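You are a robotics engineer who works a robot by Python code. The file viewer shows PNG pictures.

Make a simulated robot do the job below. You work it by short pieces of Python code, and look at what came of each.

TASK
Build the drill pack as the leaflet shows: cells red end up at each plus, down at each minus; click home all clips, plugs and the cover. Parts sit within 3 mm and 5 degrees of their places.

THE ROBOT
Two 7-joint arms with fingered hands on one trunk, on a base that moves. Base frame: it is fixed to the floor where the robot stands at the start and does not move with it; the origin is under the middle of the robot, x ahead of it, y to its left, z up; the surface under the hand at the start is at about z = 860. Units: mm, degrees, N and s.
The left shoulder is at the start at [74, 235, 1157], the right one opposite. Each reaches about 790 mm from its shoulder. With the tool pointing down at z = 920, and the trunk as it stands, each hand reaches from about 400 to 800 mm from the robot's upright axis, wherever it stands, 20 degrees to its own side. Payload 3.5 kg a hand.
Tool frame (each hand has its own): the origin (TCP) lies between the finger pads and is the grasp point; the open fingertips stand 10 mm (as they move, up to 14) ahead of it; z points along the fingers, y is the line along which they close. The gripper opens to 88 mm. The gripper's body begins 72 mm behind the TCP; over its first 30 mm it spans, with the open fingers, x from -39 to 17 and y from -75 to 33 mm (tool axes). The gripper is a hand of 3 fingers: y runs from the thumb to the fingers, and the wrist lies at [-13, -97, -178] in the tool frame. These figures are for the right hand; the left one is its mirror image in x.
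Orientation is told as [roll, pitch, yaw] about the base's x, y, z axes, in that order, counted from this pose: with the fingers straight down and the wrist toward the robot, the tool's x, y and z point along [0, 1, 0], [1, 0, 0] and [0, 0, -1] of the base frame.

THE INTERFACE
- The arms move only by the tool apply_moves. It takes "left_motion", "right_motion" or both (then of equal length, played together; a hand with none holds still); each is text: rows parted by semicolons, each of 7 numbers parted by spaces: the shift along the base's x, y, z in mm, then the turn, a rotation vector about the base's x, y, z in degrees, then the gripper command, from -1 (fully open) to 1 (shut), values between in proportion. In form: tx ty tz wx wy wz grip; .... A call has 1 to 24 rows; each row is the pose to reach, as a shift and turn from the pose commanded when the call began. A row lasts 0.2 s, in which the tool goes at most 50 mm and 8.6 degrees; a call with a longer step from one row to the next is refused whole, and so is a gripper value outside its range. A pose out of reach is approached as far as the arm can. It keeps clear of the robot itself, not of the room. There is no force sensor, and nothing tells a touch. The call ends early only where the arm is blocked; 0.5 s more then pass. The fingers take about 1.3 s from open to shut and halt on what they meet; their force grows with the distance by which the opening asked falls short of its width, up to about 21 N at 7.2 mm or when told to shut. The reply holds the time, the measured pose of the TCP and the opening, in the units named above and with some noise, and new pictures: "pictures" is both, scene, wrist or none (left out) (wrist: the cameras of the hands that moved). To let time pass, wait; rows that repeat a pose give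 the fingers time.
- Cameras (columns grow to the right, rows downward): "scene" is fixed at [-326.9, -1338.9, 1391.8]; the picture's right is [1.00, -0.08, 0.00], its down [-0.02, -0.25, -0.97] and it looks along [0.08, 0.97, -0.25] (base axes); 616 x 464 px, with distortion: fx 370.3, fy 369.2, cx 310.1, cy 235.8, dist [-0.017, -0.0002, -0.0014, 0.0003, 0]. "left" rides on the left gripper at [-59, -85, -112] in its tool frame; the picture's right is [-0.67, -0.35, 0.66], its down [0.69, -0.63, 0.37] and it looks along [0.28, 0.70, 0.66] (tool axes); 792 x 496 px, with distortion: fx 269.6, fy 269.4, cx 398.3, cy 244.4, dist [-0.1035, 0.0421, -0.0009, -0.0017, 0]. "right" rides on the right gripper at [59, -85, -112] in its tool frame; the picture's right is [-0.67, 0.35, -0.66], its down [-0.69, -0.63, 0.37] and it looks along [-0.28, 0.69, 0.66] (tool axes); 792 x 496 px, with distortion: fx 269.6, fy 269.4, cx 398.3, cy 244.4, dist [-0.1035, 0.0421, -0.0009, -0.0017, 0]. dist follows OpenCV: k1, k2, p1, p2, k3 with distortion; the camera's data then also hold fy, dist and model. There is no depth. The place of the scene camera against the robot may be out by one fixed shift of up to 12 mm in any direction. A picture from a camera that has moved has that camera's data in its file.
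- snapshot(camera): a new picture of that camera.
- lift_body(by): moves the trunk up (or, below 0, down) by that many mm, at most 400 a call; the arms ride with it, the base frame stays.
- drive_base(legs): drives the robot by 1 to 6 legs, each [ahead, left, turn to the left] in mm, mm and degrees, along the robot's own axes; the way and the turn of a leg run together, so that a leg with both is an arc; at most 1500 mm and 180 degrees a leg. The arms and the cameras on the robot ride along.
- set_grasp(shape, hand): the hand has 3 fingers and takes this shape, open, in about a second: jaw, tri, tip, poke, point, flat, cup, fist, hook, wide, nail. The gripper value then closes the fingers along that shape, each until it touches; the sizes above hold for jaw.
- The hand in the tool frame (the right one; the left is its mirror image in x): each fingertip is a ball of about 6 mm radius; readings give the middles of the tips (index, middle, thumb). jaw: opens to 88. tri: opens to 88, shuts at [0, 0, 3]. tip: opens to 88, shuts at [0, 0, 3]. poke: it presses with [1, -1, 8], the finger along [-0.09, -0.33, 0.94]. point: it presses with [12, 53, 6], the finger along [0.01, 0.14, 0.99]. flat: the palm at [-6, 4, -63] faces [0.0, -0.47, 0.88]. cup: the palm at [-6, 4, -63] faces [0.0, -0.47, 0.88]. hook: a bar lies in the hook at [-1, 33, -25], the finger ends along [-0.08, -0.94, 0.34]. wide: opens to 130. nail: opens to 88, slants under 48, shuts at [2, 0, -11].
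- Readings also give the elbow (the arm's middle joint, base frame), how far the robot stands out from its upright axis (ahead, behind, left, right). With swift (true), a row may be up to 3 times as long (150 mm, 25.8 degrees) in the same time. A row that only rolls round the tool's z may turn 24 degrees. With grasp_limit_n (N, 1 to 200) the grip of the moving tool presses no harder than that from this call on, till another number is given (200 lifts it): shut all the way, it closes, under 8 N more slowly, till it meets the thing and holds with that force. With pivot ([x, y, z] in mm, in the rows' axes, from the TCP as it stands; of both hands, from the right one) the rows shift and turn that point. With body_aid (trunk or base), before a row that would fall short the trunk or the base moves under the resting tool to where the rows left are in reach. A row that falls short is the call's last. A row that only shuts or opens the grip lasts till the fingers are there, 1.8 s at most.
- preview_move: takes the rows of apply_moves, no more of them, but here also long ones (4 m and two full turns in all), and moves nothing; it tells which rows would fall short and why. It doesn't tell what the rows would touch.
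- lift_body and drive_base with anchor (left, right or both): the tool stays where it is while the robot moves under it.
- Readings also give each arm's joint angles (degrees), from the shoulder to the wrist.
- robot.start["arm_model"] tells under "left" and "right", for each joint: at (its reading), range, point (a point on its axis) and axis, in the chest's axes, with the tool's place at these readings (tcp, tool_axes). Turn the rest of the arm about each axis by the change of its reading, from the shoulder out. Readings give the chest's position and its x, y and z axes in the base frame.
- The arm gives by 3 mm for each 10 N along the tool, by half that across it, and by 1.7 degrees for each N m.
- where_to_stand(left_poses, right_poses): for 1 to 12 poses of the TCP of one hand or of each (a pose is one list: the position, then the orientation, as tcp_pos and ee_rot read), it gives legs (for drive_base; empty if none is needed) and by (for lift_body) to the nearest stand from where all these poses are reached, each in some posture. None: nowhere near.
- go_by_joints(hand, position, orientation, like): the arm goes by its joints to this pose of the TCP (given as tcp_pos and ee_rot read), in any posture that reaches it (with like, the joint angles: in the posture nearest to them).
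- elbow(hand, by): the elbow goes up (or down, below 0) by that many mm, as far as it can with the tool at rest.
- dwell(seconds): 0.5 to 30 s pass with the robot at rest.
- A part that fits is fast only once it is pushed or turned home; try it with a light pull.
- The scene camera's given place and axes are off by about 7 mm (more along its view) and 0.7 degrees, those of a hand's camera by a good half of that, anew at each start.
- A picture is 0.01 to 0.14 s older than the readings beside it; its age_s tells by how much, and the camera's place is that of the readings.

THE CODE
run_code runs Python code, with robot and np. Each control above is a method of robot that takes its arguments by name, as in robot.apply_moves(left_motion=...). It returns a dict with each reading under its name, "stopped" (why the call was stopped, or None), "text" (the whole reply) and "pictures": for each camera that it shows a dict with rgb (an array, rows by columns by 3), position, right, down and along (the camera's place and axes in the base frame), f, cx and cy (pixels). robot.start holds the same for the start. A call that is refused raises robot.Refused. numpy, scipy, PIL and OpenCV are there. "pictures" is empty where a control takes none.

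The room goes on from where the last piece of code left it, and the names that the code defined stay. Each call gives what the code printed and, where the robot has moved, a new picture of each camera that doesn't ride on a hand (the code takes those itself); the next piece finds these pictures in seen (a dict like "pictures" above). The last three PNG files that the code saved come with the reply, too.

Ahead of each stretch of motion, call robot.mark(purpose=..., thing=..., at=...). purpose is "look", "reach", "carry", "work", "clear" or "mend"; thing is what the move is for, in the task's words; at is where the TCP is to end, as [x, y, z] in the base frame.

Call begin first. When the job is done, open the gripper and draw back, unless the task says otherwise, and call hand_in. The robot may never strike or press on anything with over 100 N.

Request:
begin()

```text
The code runs in /workdir/runs/start0.
time_s: 0.0
left_tcp_pos: [510.0, 162.7, 1072.5]
left_ee_rot: [0.0, 0.1, 0.1]
left_gripper_width: 87.6
left_shape: jaw
left_fingertips: [[-4.7, 49.2, 2.0], [9.3, 50.9, 3.1], [0.1, -49.8, 0.6]]
left_joint angles: [81.9, 62.9, -48.3, 117.5, 101.6, -113.5, 105.1]
left_elbow: [302.8, 431.1, 1172.9]
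right_tcp_pos: [423.1, -197.4, 1118.1]
right_ee_rot: [0.0, 0.1, -0.1]
right_gripper_width: 87.5
right_shape: jaw
right_fingertips: [[5.4, 48.8, 2.0], [-9.7, 50.0, 3.2], [-0.1, -50.1, 1.2]]
right_joint angles: [102.6, 84.9, -63.6, 133.9, -128.3, 101.0, -136.1]
right_elbow: [221.7, -475.3, 1265.8]
trunk travel left (down, up): [-225.0, 230.0]
robot x, y, heading: [-1.3, 1.7, 0.1]
stands out: [574.0, 230.0, 499.0, 541.0]
chest position: [15.1, -1.2, 1148.4]
chest axes: [[0.9898, 0.0, -0.1428], [0.0, 1.0, 0.0002], [0.1428, -0.0002, 0.9898]]
at 0 s; pictures: scene
```

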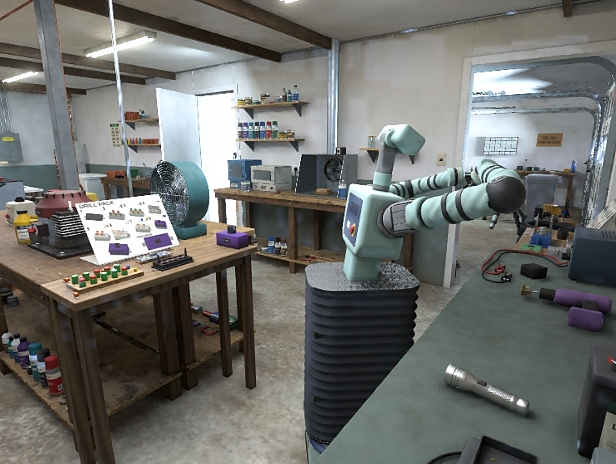

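```python
import numpy as np, cv2, json
from PIL import Image
print(robot.start.keys())
print(robot.start['text'])
print(robot.start['arm_model'])
P={}
for c in ['scene','left','right']:
    r=robot.snapshot(camera=c)
    p=r['pictures'][c]; P[c]=p
    print(c,{k:v for k,v in p.items() if k!='rgb'})
im=Image.fromarray(P['scene']['rgb'])
im.crop((30,170,290,330)).resize((1560,960),Image.LANCZOS).save('a.png')
Image.fromarray(P['left']['rgb']).save('l.png');Image.fromarray(P['right']['rgb']).save('r.png')
```

```text
dict_keys(['stopped', 'text', 'time_s', 'left_tcp_pos', 'left_ee_rot', 'left_gripper_width', 'left_shape', 'left_fingertips', 'left_joint angles', 'left_elbow', 'right_tcp_pos', 'right_ee_rot', 'right_gripper_width', 'right_shape', 'right_fingertips', 'right_joint angles', 'right_elbow', 'trunk travel left (down, up)', 'robot x, y, heading', 'stands out', 'chest position', 'chest axes', 'pictures', 'arm_model'])
time_s: 0.0
left_tcp_pos: [510.0, 162.7, 1072.5]
left_ee_rot: [0.0, 0.1, 0.1]
left_gripper_width: 87.6
left_shape: jaw
left_fingertips: [[-4.7, 49.2, 2.0], [9.3, 50.9, 3.1], [0.1, -49.8, 0.6]]
left_joint angles: [81.9, 62.9, -48.3, 117.5, 101.6, -113.5, 105.1]
left_elbow: [302.8, 431.1, 1172.9]
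right_tcp_pos: [423.1, -197.4, 1118.1]
right_ee_rot: [0.0, 0.1, -0.1]
right_gripper_width: 87.5
right_shape: jaw
right_fingertips: [[5.4, 48.8, 2.0], [-9.7, 50.0, 3.2], [-0.1, -50.1, 1.2]]
right_joint angles: [102.6, 84.9, -63.6, 133.9, -128.3, 101.0, -136.1]
right_elbow: [221.7, -475.3, 1265.8]
trunk travel left (down, up): [-225.0, 230.0]
robot x, y, heading: [-1.3, 1.7, 0.1]
stands out: [574.0, 230.0, 499.0, 541.0]
chest position: [15.1, -1.2, 1148.4]
chest axes: [[0.9898, 0.0, -0.1428], [0.0, 1.0, 0.0002], [0.1428, -0.0002, 0.9898]]
{'left': {'at': [81.87, 62.87, -48.28, 117.5, 101.59, -113.53, 105.09], 'range': [[-66.0, 170.0], [-23.0, 147.0], [-147.0, 147.0], [2.0, 144.0], [-164.0, 164.0], [-164.0, 164.0], [-172.0, 172.0]], 'point': [[36.3, 173.2, 0.8], [56.0, 235.6, 17.2], [118.5, 299.9, 27.9], [282.1, 430.8, 64.7], [329.4, 355.6, 101.0], [374.5, 176.0, 160.2], [413.6, 176.0, 121.5]], 'axis': [[0.0009, -0.9554, -0.2953], [0.1385, -0.2924, 0.9462], [-0.6913, -0.7127, -0.119], [0.3686, -0.2061, -0.9065], [-0.2321, 0.9238, -0.3044], [-0.9438, 0.2243, -0.2429], [-0.711, -0.0001, 0.7032]], 'slides': [False, False, False, False, False, False, False], 'tcp': [496.1, 163.3, -1.7], 'tool_axes': [[-0.0009, 1.0, -0.0008], [0.9895, 0.001, 0.1446], [0.1446, -0.0007, -0.9895]]}, 'right': {'at': [102.56, 84.89, -63.6, 133.93, -128.28, 101.01, -136.12], 'range': [[-66.0, 170.0], [-23.0, 147.0], [-147.0, 147.0], [2.0, 144.0], [-164.0, 164.0], [-164.0, 164.0], [-172.0, 172.0]], 'point': [[36.3, -172.8, 0.9], [55.7, -233.0, 24.1], [89.1, -310.7, 56.0], [187.4, -477.2, 144.7], [232.7, -397.0, 171.5], [282.4, -210.3, 192.2], [321.5, -210.2, 153.5]], 'axis': [[-0.0009, -0.9553, 0.2957], [0.2203, -0.2886, -0.9318], [0.3693, -0.8595, 0.3535], [-0.5987, 0.0709, 0.7978], [0.2557, 0.9609, 0.1064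], [-0.0669, 0.6245, -0.7782], [0.7105, 0.0002, -0.7037]], 'slides': [False, False, False, False, False, False, False], 'tcp': [403.9, -197.5, 30.2], 'tool_axes': [[0.0002, 1.0, 0.0004], [0.9896, -0.0003, 0.1439], [0.1439, 0.0004, -0.9896]]}}
scene {'position': array([ -326.9, -1338.9,  1391.8]), 'right': array([ 0.9967, -0.0813,  0.    ]), 'down': array([-0.0203, -0.249 , -0.9683]), 'along': array([ 0.0788,  0.9651, -0.2498]), 'f': 370.3, 'cx': 310.1, 'cy': 235.8, 'fy': 369.2, 'dist': array([-0.017 , -0.0002, -0.0014,  0.0003,  0.    ]), 'model': 'radial', 'age_s': 0.087}
left {'position': array([ 424.1,  103.8, 1185.3]), 'right': array([-0.3482, -0.6702, -0.6553]), 'down': array([-0.6302,  0.685 , -0.3657]), 'along': array([ 0.694 ,  0.2857, -0.6608]), 'f': 269.6, 'cx': 398.3, 'cy': 244.4, 'fy': 269.4, 'dist': array([-0.1035,  0.0421, -0.0009, -0.0017,  0.    ]), 'model': 'radial', 'age_s': 0.049}
right {'position': array([ 337.1, -140. , 1231.3]), 'right': array([ 0.3492, -0.6707,  0.6544]), 'down': array([-0.6305, -0.6848, -0.3653]), 'along': array([ 0.6932, -0.285 , -0.662 ]), 'f': 269.6, 'cx': 398.3, 'cy': 244.4, 'fy': 269.4, 'dist': array([-0.1035,  0.0421, -0.0009, -0.0017,  0.    ]), 'model': 'radial', 'age_s': 0.025}
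at 0 s; pictures: a.png, l.png, r.png
```

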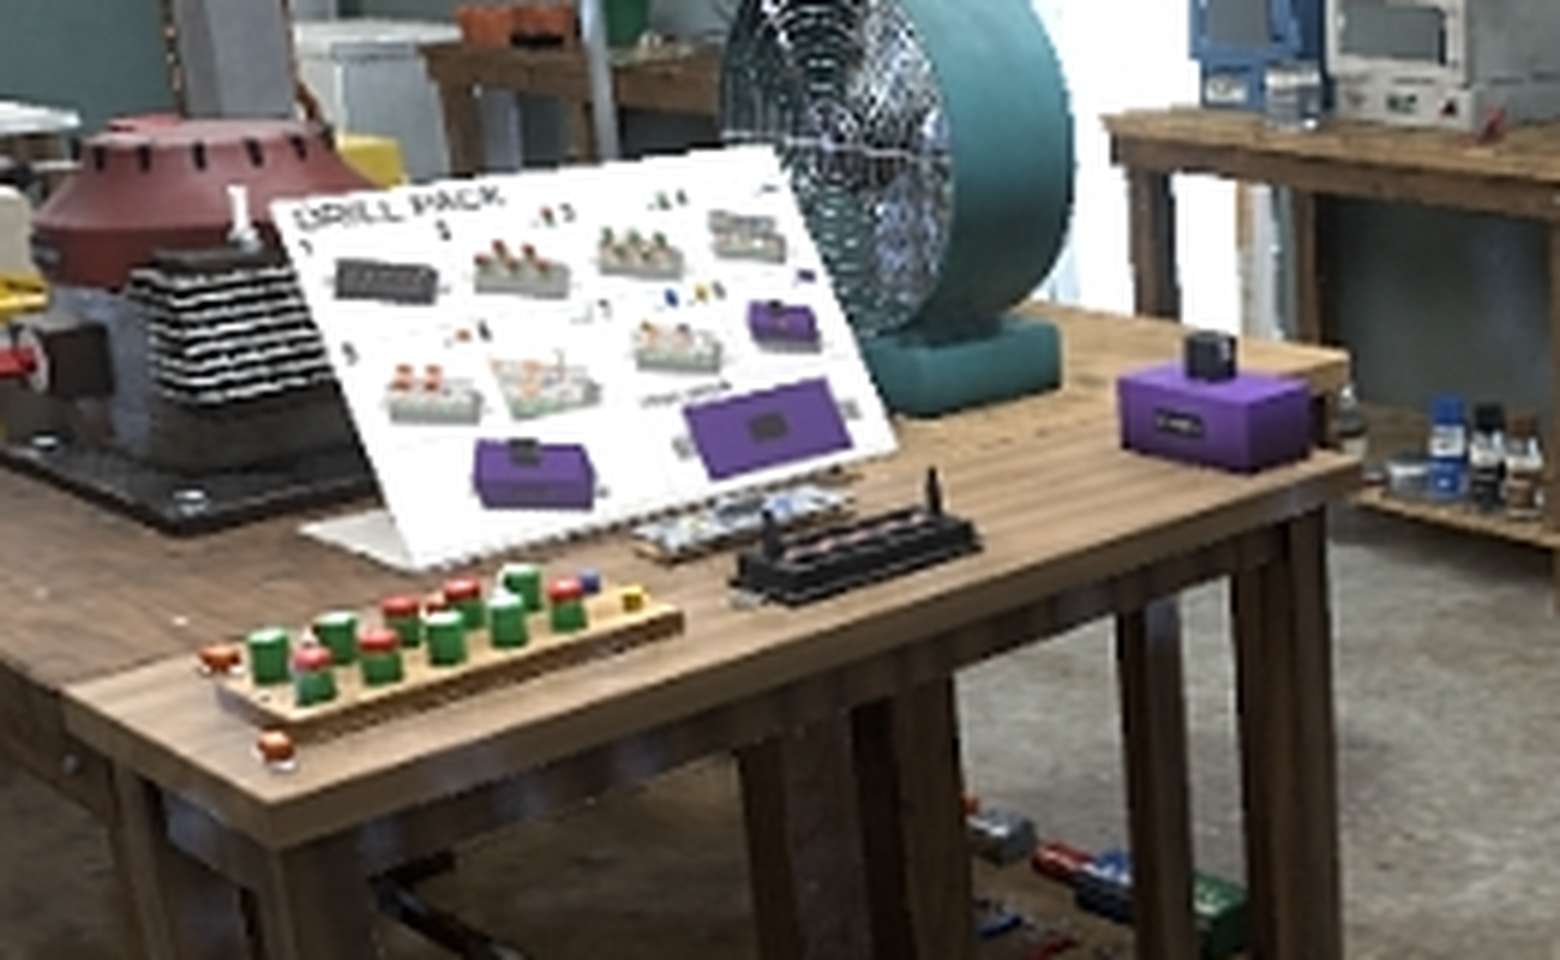

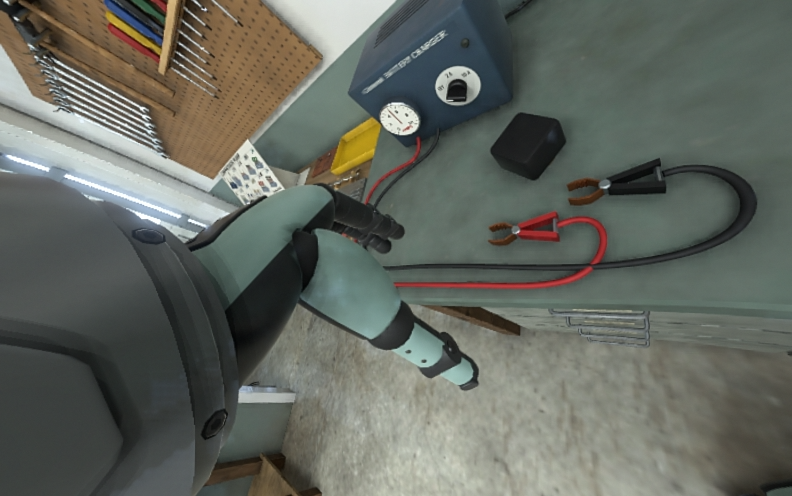

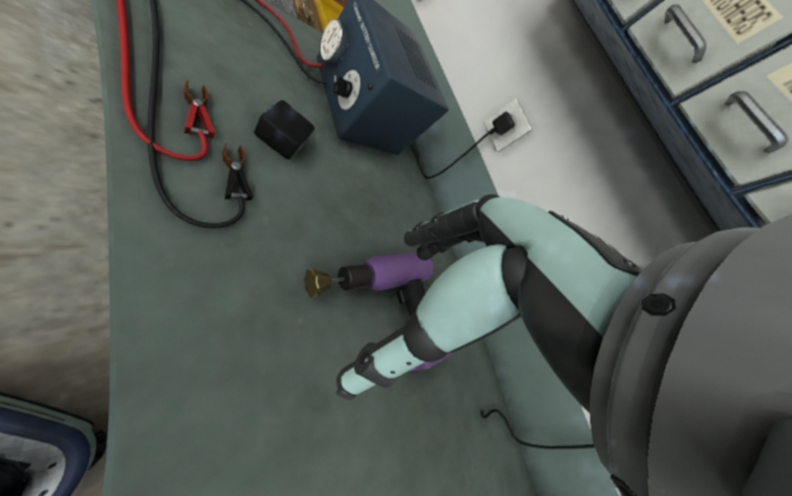

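```python
def K_of(p): return np.array([[p['f'],0,p['cx']],[0,p['fy'],p['cy']],[0,0,1.]])
def R_of(p): return np.array([p['right'],p['down'],p['along']])
def ray(p,u,v):
    n=cv2.undistortPointsIter(np.array([[[u,v]]],float),K_of(p),np.array(p['dist']),None,None,(cv2.TERM_CRITERIA_COUNT|cv2.TERM_CRITERIA_EPS,60,1e-9))[0,0]
    d=R_of(p).T@np.array([n[0],n[1],1.]); return d/np.linalg.norm(d)
def onz(p,u,v,z):
    d=ray(p,u,v); o=np.array(p['position']); return o+d*(z-o[2])/d[2]
def proj(p,X):
    X=np.atleast_2d(np.array(X,float)); c=(X-p['position'])@R_of(p).T
    return cv2.projectPoints(c,np.zeros(3),np.zeros(3),K_of(p),np.array(p['dist']))[0][:,0]
np.set_printoptions(precision=1,suppress=True,linewidth=160)
def crop(p,box,s,name):
    rgb=p['rgb'] if isinstance(p,dict) else p
    im=Image.fromarray(rgb).crop(box); im=im.resize((int(im.width*s),int(im.height*s)),Image.BICUBIC); im.save(name)
S=P['scene']
print('leg foot',onz(S,251,388,0),onz(S,227,376,0))
for z in [800,830,860,890]:
    print(z,[onz(S,u,v,z) for u,v in [(75.8,303.3),(256.7,246.7),(40.8,285.3),(173,266),(232,243),(100,281)]])
# average several frames
fr=[robot.snapshot(camera='scene')['pictures']['scene']['rgb'].astype(float) for i in range(12)]
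A=np.mean(fr,0).astype(np.uint8)
crop(A,(0,200,440,464),3.5,'a.png')
crop(A,(70,190,185,270),12,'b.png')
```

```text
leg foot [-518.2  531.4    0. ] [-672.2  657.1    0. ]
800 [array([-1101. ,     0.7,   800. ]), array([-466.4,  721.7,  800. ]), array([-1344.8,   197.3,   800. ]), array([-853.3,  412.3,  800. ]), array([-617.6,  813.3,  800. ]), array([-1116.4,   231.5,   800. ])]
830 [array([-1061.8,   -67.3,   830. ]), array([-459.3,  617.2,  830. ]), array([-1293.2,   119.4,   830. ]), array([-826.6,  323.5,  830. ]), array([-602.9,  704.2,  830. ]), array([-1076.3,   151.9,   830. ])]
860 [array([-1022.5,  -135.2,   860. ]), array([-452.2,  512.8,  860. ]), array([-1241.6,    41.5,   860. ]), array([-799.9,  234.7,  860. ]), array([-588.1,  595.1,  860. ]), array([-1036.3,    72.3,   860. ])]
890 [array([-983.3, -203.1,  890. ]), array([-445.2,  408.3,  890. ]), array([-1190. ,   -36.4,   890. ]), array([-773.2,  146. ,  890. ]), array([-573.4,  486. ,  890. ]), array([-996.3,   -7.3,  890. ])]
at 0 s; pictures: a.png, b.png
```

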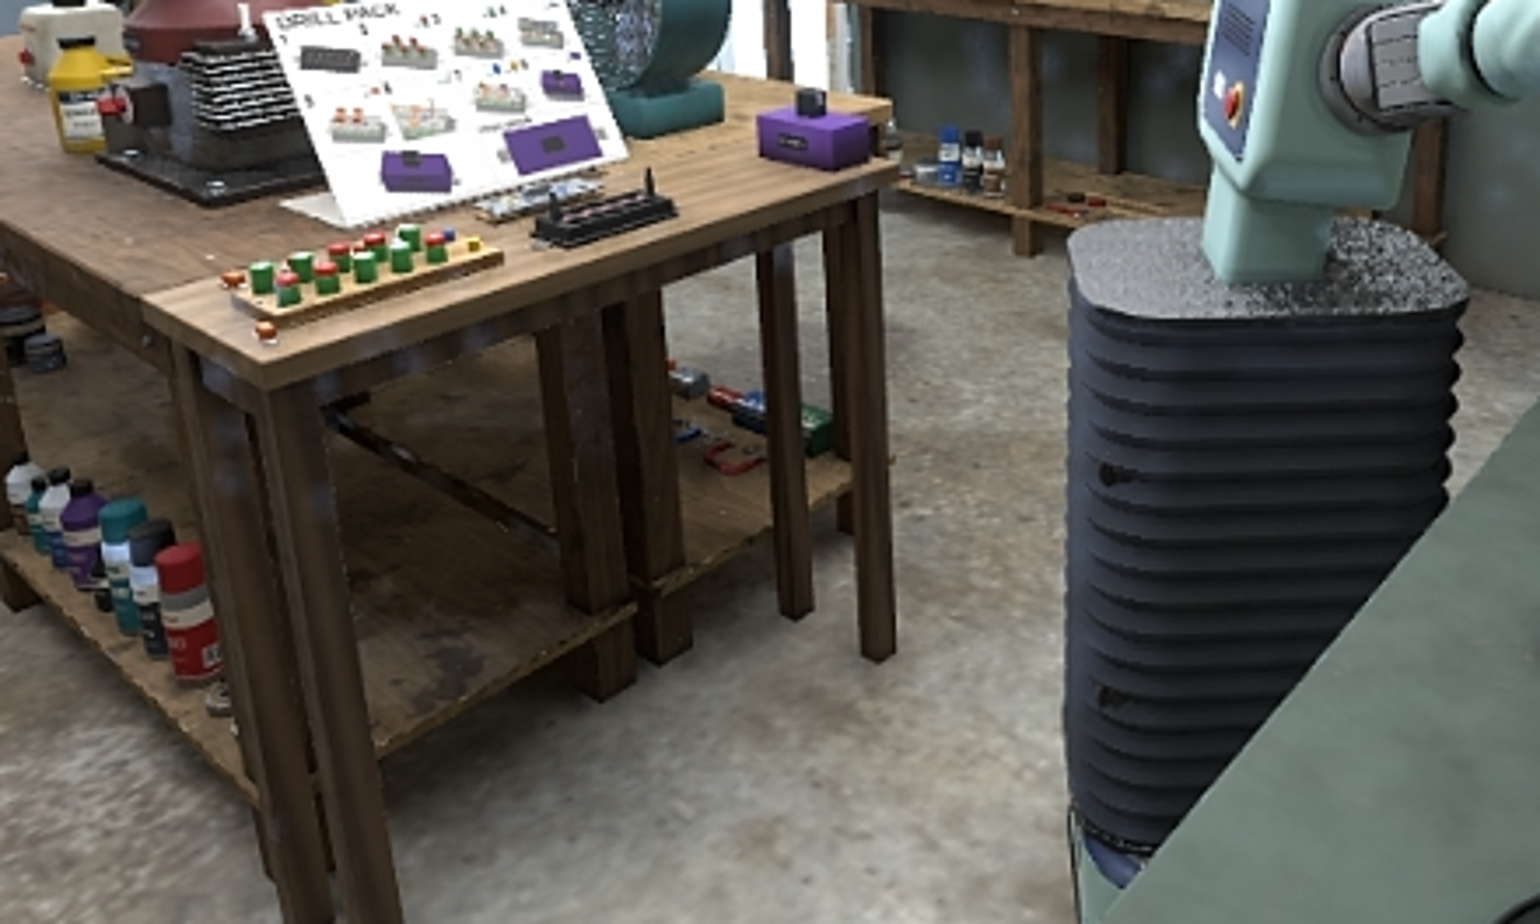

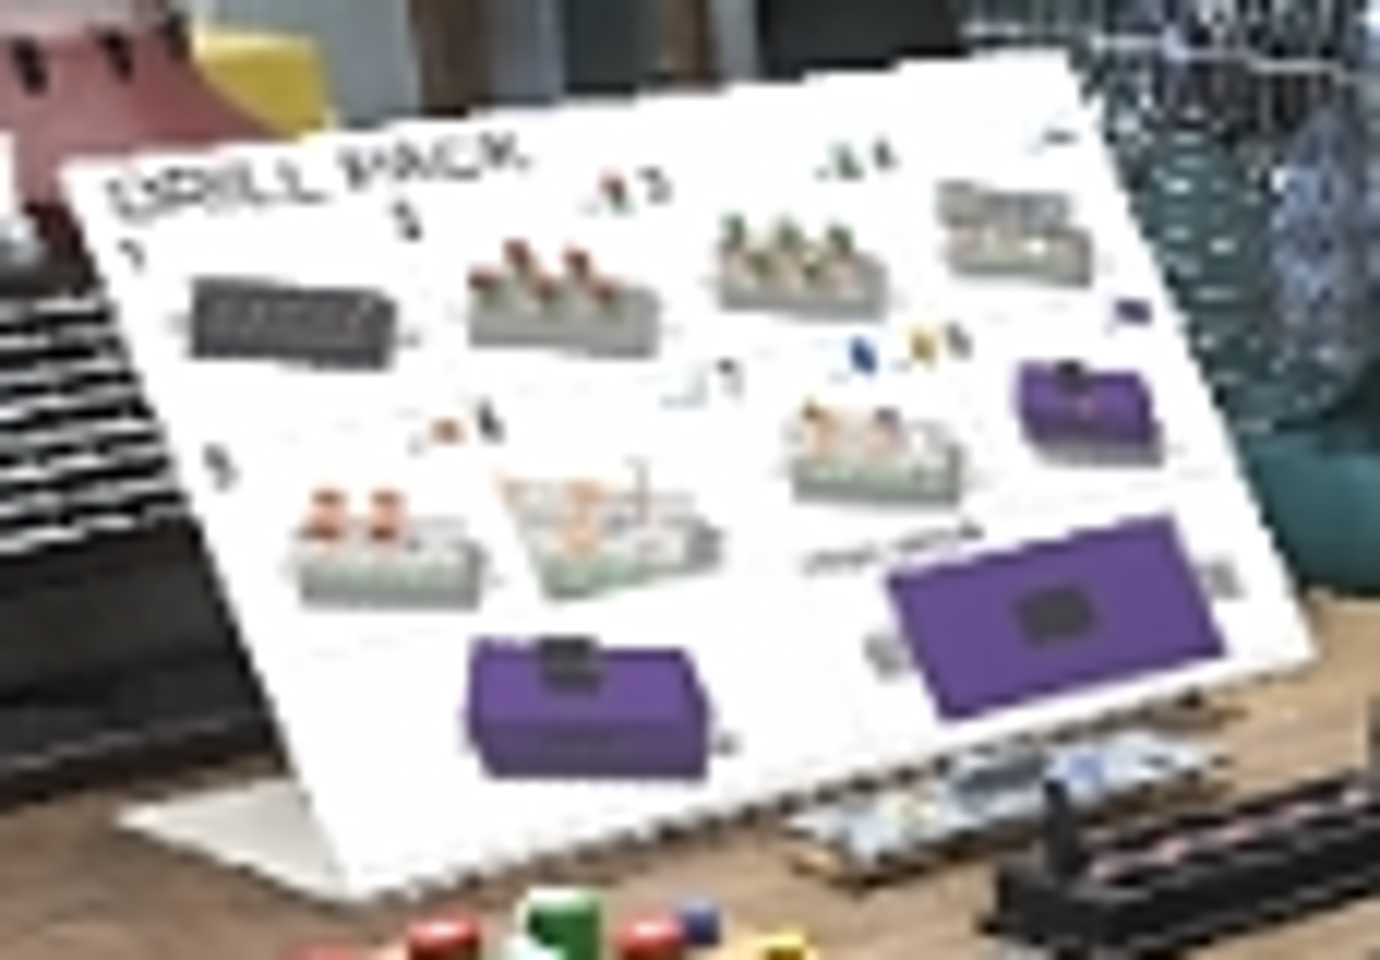

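```python
z=848
a=onz(S,75.8,303.3,z); b=onz(S,256.7,246.7,z)
t=(b-a)/np.linalg.norm(b-a); psi=np.degrees(np.arctan2(t[1],t[0]))+90; print(a,b,psi)
ex=np.array([np.cos(np.radians(psi)),np.sin(np.radians(psi)),0]); ey=np.array([-ex[1],ex[0],0])
H=onz(S,173,264,z+15); print('holder',H)
def rel(X): d=X-H; return np.array([d@ex,d@ey,X[2]])
for n,(u,v,h) in dict(cornerL=(75.8,303.3,0),cornerR=(256.7,246.7,0),back=(40.8,285.3,0),clip1=(76,294,10),clip2=(66,279.5,10),cellL=(82,280,45),cellR=(124,268,45),yellow=(135,269,25),blue=(128,266.5,25),board=(154,257,10),cover=(232,229,90),leafL=(99,265,0),leafR=(179,245,0)).items():
    print(n,rel(onz(S,u,v,z+h)))
print('bench',onz(S,308,464,860),onz(S,530,228,860),onz(S,420,345,860))
st=H-520*ex+60*ey; print(st)
pl=[list(H+np.array([0,0,60]))+[0,0,psi], list(H+380*ey+np.array([0,0,40]))+[0,0,psi]]
pr=[list(H+np.array([0,0,60]))+[0,0,psi], list(H-350*ey+60*ex+np.array([0,0,90]))+[0,0,psi]]
print(robot.where_to_stand(left_poses=[[float(x) for x in q] for q in pl],right_poses=[[float(x) for x in q] for q in pr])['text'])
```

```text
[-1038.2  -108.    848. ] [-455.1  554.5  848. ] 138.6446938547959
holder [-804.7  253.5  863. ]
cornerL [-63.5 425.7 848. ]
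cornerR [ -63.5 -457.   848. ]
back [224. 438. 848.]
clip1 [ -3.4 399.5 858. ]
clip2 [184.5 361.7 858. ]
cellL [ 26.9 361.6 893. ]
cellR [ 34.1 199.2 893. ]
yellow [ 42.9 150.4 873. ]
blue [ 97.3 151.8 873. ]
board [176.  -14.2 858. ]
cover [  57.2 -399.7  938. ]
leafL [294.9 185.8 848. ]
leafR [ 293.8 -229.9  848. ]
bench [-289.3 -834.3  860. ] [1234.3  794.9  860. ] [  38.8 -481.2  860. ]
[-454.  -135.1  863. ]
legs: [[-600.0, 0.0, 0.0], [0.0, 0.0, 90.0]]
by: 100.0
at 0 s; pictures: scene
```

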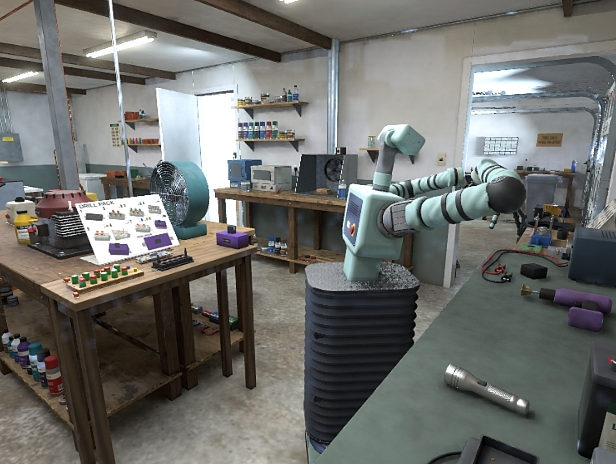

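```python
from scipy.spatial.transform import Rotation as Rot
st0=robot.start
def pv(hand,pos,yaw):
    p0=np.array(st0[hand+'_tcp_pos']); d=np.array(pos)-p0
    r=robot.preview_move(**{hand+'_motion':'%f %f %f 0 0 %f -1'%(*d,yaw)})
    return r
r=pv('left',[500,0,890],0); print(r)
for hand,pos in [('left',[500,-60,880]),('left',[500,60,880]),('left',[500,400,860]),('right',[500,0,890]),('right',[680,0,860]),('right',[560,-400,930])]:
    for yaw in [-90,-45,0,45,90]:
        r=pv(hand,pos,yaw); print(hand,pos,yaw,r['text'][:230].replace('\n',' | '))
```

```text
{'stopped': None, 'text': 'every row is in reach\nleft fingertips at the last pose, as now bent (base frame): [[548.0, -5.0, 890.0], [548.0, 9.0, 889.0], [448.0, 0.0, 891.0]]', 'every row is in reach': '', 'left fingertips at the last pose, as now bent (base frame)': [[548.0, -5.0, 890.0], [548.0, 9.0, 889.0], [448.0, 0.0, 891.0]], 'pictures': {}}
left [500, -60, 880] -90 every row is in reach | left fingertips at the last pose, as now bent (base frame): [[494.0, -109.0, 880.0], [508.0, -110.0, 879.0], [498.0, -10.0, 881.0]]
left [500, -60, 880] -45 every row is in reach | left fingertips at the last pose, as now bent (base frame): [[530.0, -98.0, 880.0], [540.0, -89.0, 879.0], [463.0, -24.0, 881.0]]
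left [500, -60, 880] 0 every row is in reach | left fingertips at the last pose, as now bent (base frame): [[548.0, -65.0, 880.0], [548.0, -51.0, 879.0], [448.0, -60.0, 881.0]]
left [500, -60, 880] 45 every row is in reach | left fingertips at the last pose, as now bent (base frame): [[537.0, -28.0, 880.0], [527.0, -18.0, 879.0], [463.0, -95.0, 881.0]]
left [500, -60, 880] 90 left hand would fall short: row 1 (row 1: the arm would meet the robot's body; short by 70.0 mm and 21.0 degrees; another posture of the arm reaches the last pose; with body_aid the robot looks for a place from which the rows are 
left [500, 60, 880] -90 every row is in reach | left fingertips at the last pose, as now bent (base frame): [[494.0, 11.0, 880.0], [508.0, 10.0, 879.0], [498.0, 110.0, 881.0]]
left [500, 60, 880] -45 every row is in reach | left fingertips at the last pose, as now bent (base frame): [[530.0, 22.0, 880.0], [540.0, 31.0, 879.0], [463.0, 96.0, 881.0]]
left [500, 60, 880] 0 every row is in reach | left fingertips at the last pose, as now bent (base frame): [[548.0, 55.0, 880.0], [548.0, 69.0, 879.0], [448.0, 60.0, 881.0]]
left [500, 60, 880] 45 every row is in reach | left fingertips at the last pose, as now bent (base frame): [[537.0, 92.0, 880.0], [527.0, 102.0, 879.0], [463.0, 25.0, 881.0]]
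left [500, 60, 880] 90 left hand would fall short: row 1 (row 1: the arm would meet the robot's body; short by 19.0 mm and 8.0 degrees; another posture of the arm reaches the last pose; with body_aid the robot looks for a place from which the rows are i
left [500, 400, 860] -90 every row is in reach | left fingertips at the last pose, as now bent (base frame): [[494.0, 351.0, 860.0], [508.0, 350.0, 859.0], [498.0, 450.0, 861.0]]
left [500, 400, 860] -45 every row is in reach | left fingertips at the last pose, as now bent (base frame): [[530.0, 362.0, 860.0], [540.0, 371.0, 859.0], [463.0, 436.0, 861.0]]
left [500, 400, 860] 0 every row is in reach | left fingertips at the last pose, as now bent (base frame): [[548.0, 395.0, 860.0], [548.0, 409.0, 859.0], [448.0, 400.0, 861.0]]
left [500, 400, 860] 45 every row is in reach | left fingertips at the last pose, as now bent (base frame): [[537.0, 432.0, 860.0], [527.0, 442.0, 859.0], [463.0, 365.0, 861.0]]
left [500, 400, 860] 90 every row is in reach | left fingertips at the last pose, as now bent (base frame): [[503.0, 449.0, 860.0], [489.0, 450.0, 859.0], [499.0, 350.0, 861.0]]
right [500, 0, 890] -90 every row is in reach | right fingertips at the last pose, as now bent (base frame): [[504.0, -49.0, 889.0], [490.0, -50.0, 888.0], [499.0, 50.0, 890.0]]
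right [500, 0, 890] -45 every row is in reach | right fingertips at the last pose, as now bent (base frame): [[537.0, -31.0, 889.0], [528.0, -42.0, 888.0], [464.0, 35.0, 890.0]]
right [500, 0, 890] 0 every row is in reach | right fingertips at the last pose, as now bent (base frame): [[548.0, 5.0, 889.0], [549.0, -9.0, 888.0], [449.0, 0.0, 890.0]]
right [500, 0, 890] 45 every row is in reach | right fingertips at the last pose, as now bent (base frame): [[530.0, 38.0, 889.0], [541.0, 29.0, 888.0], [464.0, -36.0, 890.0]]
right [500, 0, 890] 90 right hand would fall short: row 1 (row 1: joint 7 at its end (1 is at the shoulder); short by 100.0 mm and 30.0 degrees; another posture of the arm reaches the last pose; with body_aid the robot looks for a place from which the r
right [680, 0, 860] -90 right hand would fall short: row 1 (row 1: the arm is stretched; short by 82.0 mm and 17.0 degrees; no clear posture reaches the last pose from here; it does with the base 100.0 mm ahead and 0.0 to the left and the trunk moved by 
right [680, 0, 860] -45 right hand would fall short: row 1 (row 1: the arm is stretched; short by 25.0 mm and 3.0 degrees; the last pose is in reach with the trunk moved by -150.0 mm; with body_aid the robot looks for a place from which the rows are in r
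right [680, 0, 860] 0 every row is in reach | right fingertips at the last pose, as now bent (base frame): [[728.0, 5.0, 859.0], [729.0, -9.0, 858.0], [629.0, 0.0, 860.0]]
right [680, 0, 860] 45 right hand would fall short: row 1 (row 1: joint 7 at its end (1 is at the shoulder); short by 62.0 mm and 7.0 degrees; another posture of the arm reaches the last pose; with body_aid the robot looks for a place from which the row
right [680, 0, 860] 90 right hand would fall short: row 1 (row 1: joint 7 at its end (1 is at the shoulder); short by 204.0 mm and 44.0 degrees; the last pose is in reach with the trunk moved by -100.0 mm; with body_aid the robot looks for a place from 
right [560, -400, 930] -90 every row is in reach | right fingertips at the last pose, as now bent (base frame): [[564.0, -449.0, 929.0], [550.0, -450.0, 928.0], [559.0, -350.0, 930.0]]
right [560, -400, 930] -45 every row is in reach | right fingertips at the last pose, as now bent (base frame): [[597.0, -431.0, 929.0], [588.0, -442.0, 928.0], [524.0, -365.0, 930.0]]
right [560, -400, 930] 0 every row is in reach | right fingertips at the last pose, as now bent (base frame): [[608.0, -395.0, 929.0], [609.0, -409.0, 928.0], [509.0, -400.0, 930.0]]
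right [560, -400, 930] 45 right hand would fall short: row 1 (row 1: joint 7 at its end (1 is at the shoulder); short by 134.0 mm and 20.0 degrees; another posture of the arm reaches the last pose; with body_aid the robot looks for a place from which the r
right [560, -400, 930] 90 right hand would fall short: row 1 (row 1: joint 7 at its end (1 is at the shoulder); short by 212.0 mm and 61.0 degrees; another posture of the arm reaches the last pose; with body_aid the robot looks for a place from which the r
at 0 s; pictures: scene
```

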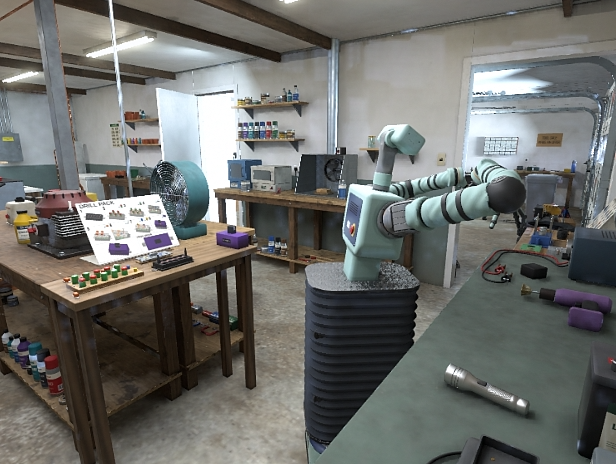

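```python
st=H-480*ex+20*ey
robot.mark(purpose='reach',thing='drill pack parts on the table',at=[float(x) for x in (st+510*ex+163*ey)[:2]]+[1072.0])
r=robot.drive_base(legs=[[float(st[0]+1.3),float(st[1]-1.7),0],[0,0,138.5]])
print(r['text'])
for c in ['left','right']:
    P[c]=robot.snapshot(camera=c)['pictures'][c]
    crop(P[c],(0,0,792,496),2,c+'.png')
```

```text
time_s: 8.3
left_tcp_pos: [-943.4, 131.9, 1071.5]
left_ee_rot: [0.1, 0.1, 139.0]
left_gripper_width: 87.6
left_shape: jaw
left_fingertips: [[-4.7, 49.2, 2.0], [9.3, 50.9, 3.1], [0.1, -49.8, 0.6]]
left_joint angles: [81.9, 62.9, -48.3, 117.5, 101.7, -113.5, 105.1]
left_elbow: [-964.9, -206.0, 1174.4]
right_tcp_pos: [-641.1, 347.7, 1117.8]
right_ee_rot: [-0.1, 0.2, 138.9]
right_gripper_width: 87.5
right_shape: jaw
right_fingertips: [[5.4, 48.8, 2.0], [-9.7, 50.0, 3.2], [-0.1, -50.1, 1.2]]
right_joint angles: [102.5, 84.9, -63.6, 133.9, -128.2, 101.0, -136.2]
right_elbow: [-305.5, 424.5, 1264.2]
trunk travel left (down, up): [-225.0, 230.0]
robot x, y, heading: [-452.5, -79.5, 138.8]
stands out: [573.0, 247.0, 499.0, 541.0]
chest position: [-465.0, -70.0, 1148.2]
chest axes: [[-0.7449, 0.6518, -0.1428], [-0.6585, -0.7526, -0.0001], [-0.1075, 0.094, 0.9898]]
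at 8 s; pictures: scene, left.png, right.png
```

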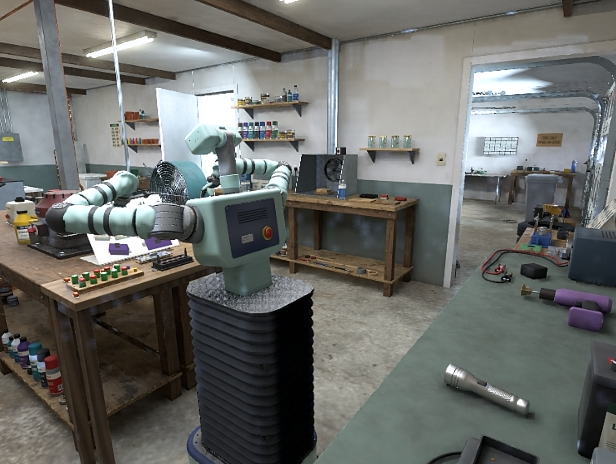

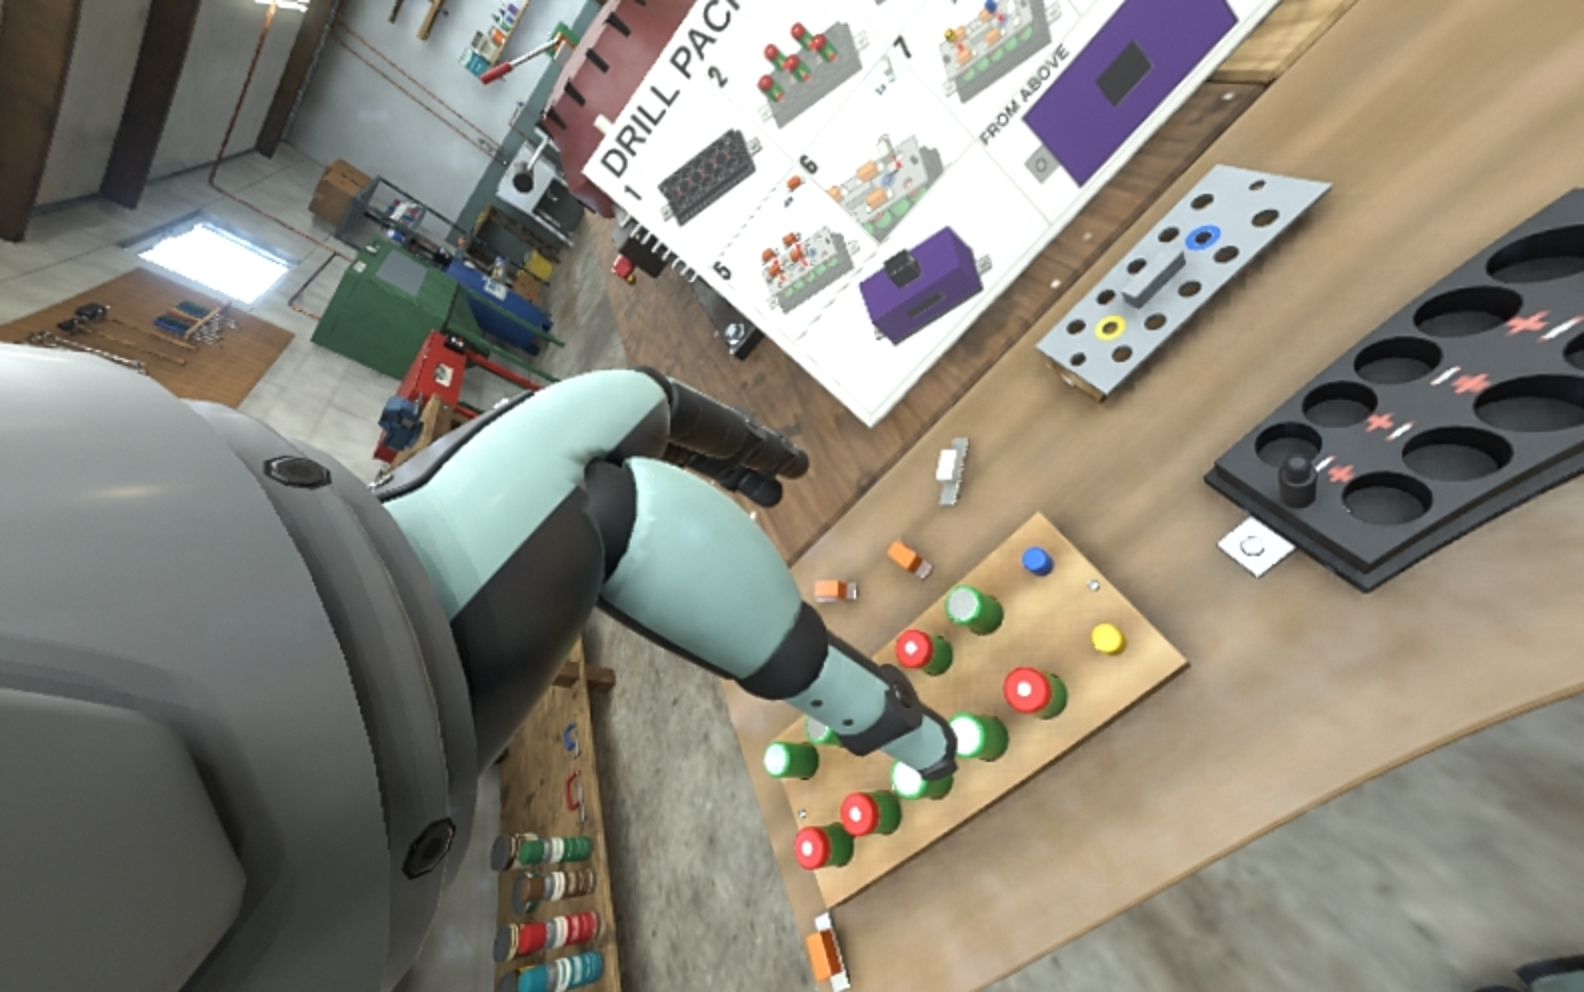

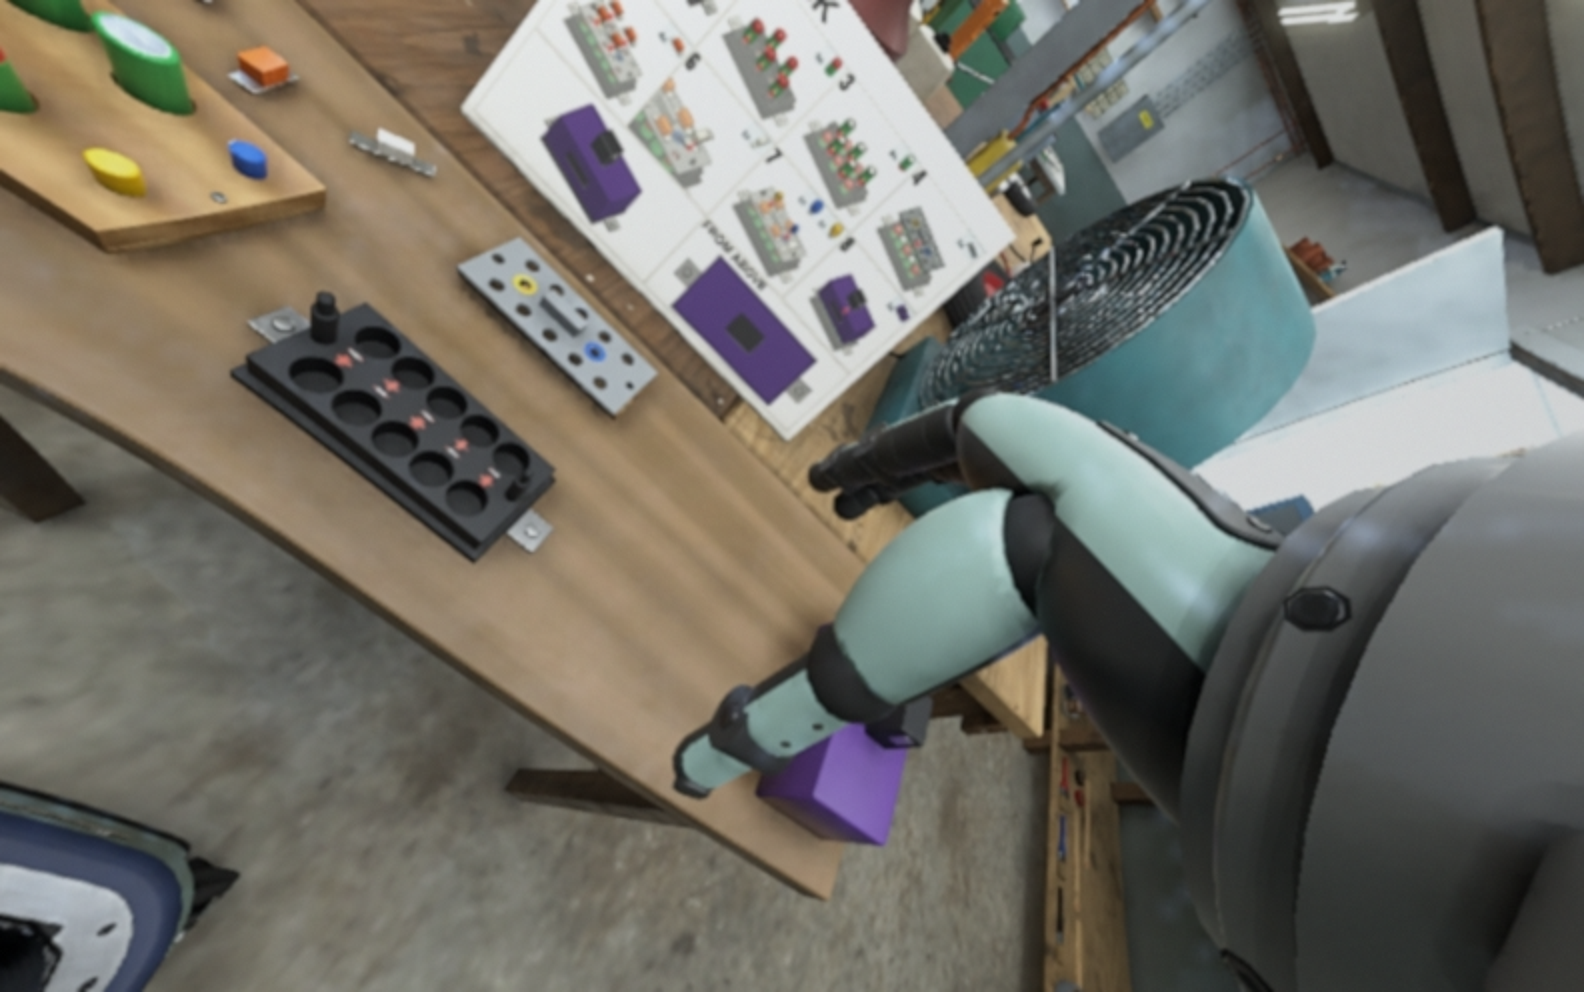

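```python
PSI=138.65; O=np.array([-452.5,-79.5,0.])
RW=Rot.from_euler('z',PSI,degrees=True).as_matrix()
def toW(X): return RW.T@(np.array(X,float)-O)
def toB(X): return RW@np.array(X,float)+O
def camW(p):
    q=dict(p); q['position']=toW(p['position'])
    for k in ['right','down','along']: q[k]=RW.T@np.array(p[k],float)
    return q
def shot(c,n=8):
    ps=[robot.snapshot(camera=c)['pictures'][c] for i in range(n)]
    q=dict(ps[-1]); q['rgb']=np.clip(np.mean([p['rgb'].astype(float) for p in ps],0)+.5,0,255).astype(np.uint8)
    for k in ['position','right','down','along']: q[k]=np.mean([p[k] for p in ps],0)
    R=R_of(q); U,_,Vt=np.linalg.svd(R); R=U@Vt; q['right'],q['down'],q['along']=R
    return camW(q)
def tri(obs):
    A=np.zeros((3,3));b=np.zeros(3);L=[]
    for p,u,v in obs:
        d=ray(p,u,v);M=np.eye(3)-np.outer(d,d);A+=M;b+=M@p['position'];L.append((M,p['position']))
    X=np.linalg.solve(A,b); return X,[round(float(np.linalg.norm(M@(X-o))),1) for M,o in L]
def warp(p,o,a,b,w,h,s):
    # plane image: origin o, right a, down b, size w x h mm, s px/mm
    uu,vv=np.meshgrid(np.arange(int(w*s))/s,np.arange(int(h*s))/s)
    X=np.array(o,float)+uu[...,None]*np.array(a,float)+vv[...,None]*np.array(b,float)
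    c=(X-p['position'])@R_of(p).T
    x=c[...,0]/c[...,2];y=c[...,1]/c[...,2];k1,k2,p1,p2,k3=p['dist'];r2=x*x+y*y;f=1+k1*r2+k2*r2*r2
    xd=x*f+2*p1*x*y+p2*(r2+2*x*x);yd=y*f+p1*(r2+2*y*y)+2*p2*x*y
    U=(p['f']*xd+p['cx']).astype(np.float32);V=(p['fy']*yd+p['cy']).astype(np.float32);U[c[...,2]<=1]=-10
    return cv2.remap(p['rgb'],U,V,cv2.INTER_CUBIC)
L0=shot('left',16);R0=shot('right',16);S0=shot('scene',8)
for n,l,r_ in [('leafBL',(871,427),(461,109)),('platecorner',(1332,186),(617,416)),('platecorner2',(1218,165),(657,374)),('yellowring',(1110,327),(525,284)),('bluering',(1203,238),(595,352)),('screw',(1252,546),(283,324)),('traycorner',(1187,662),(107,235))]:
    print(n,tri([(L0,l[0]/2-.25,l[1]/2-.25),(R0,r_[0]/2-.25,r_[1]/2-.25)]))
print('TL',tri([(L0,583/2,172/2),(S,70+60/12-.5,190+165/12-.5)] ) if 0 else '')
SW=camW(S)
TL=tri([(L0,583/2,172/2),(SW,70+60/12-.5,190+165/12-.5)]);TR=tri([(R0,1016/2,238/2),(SW,70+1065/12-.5,190+52/12-.5)]);BR=tri([(R0,788/2,440/2),(SW,70+1315/12-.5,190+657/12-.5)]);BL=tri([(L0,871/2,427/2),(R0,461/2,109/2)])
print(TL,TR,BL,BR)
o=TL[0];a=TR[0]-TL[0];w=np.linalg.norm(a);a/=w;b=BL[0]-TL[0];h=np.linalg.norm(b);b/=h;print(w,h)
Image.fromarray(warp(L0,o-10*a-10*b,a,b,w+20,h+20,3.6)).save('a.png')
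Image.fromarray(warp(R0,o-10*a-10*b,a,b,w+20,h+20,3.6)).save('b.png')
```

```text
leafBL (array([747.5, 158.4, 866.8]), [2.0, 2.0])
platecorner (array([ 617. , -121.5,  876. ]), [2.4, 2.4])
platecorner2 (array([ 679.6, -118.6,  878.4]), [1.8, 1.8])
yellowring (array([644.1,  -1.3, 881.2]), [1.6, 1.6])
bluering (array([645.9, -73.2, 879.9]), [1.9, 1.9])
screw (array([500.2,  47.4, 868.6]), [1.1, 1.1])
traycorner (array([475.9, 106.7, 878.2]), [2.3, 2.3])
TL 
(array([ 940.1,  168.2, 1113.7]), [0.6, 0.6]) (array([ 960. , -265.1, 1111.7]), [4.6, 4.6]) (array([748. , 158.4, 865.9]), [2.3, 2.3]) (array([ 792.7, -262.2,  844.6]), [4.4, 4.4])
433.8137292055213 313.70152840459144
at 8 s; pictures: a.png, b.png
```

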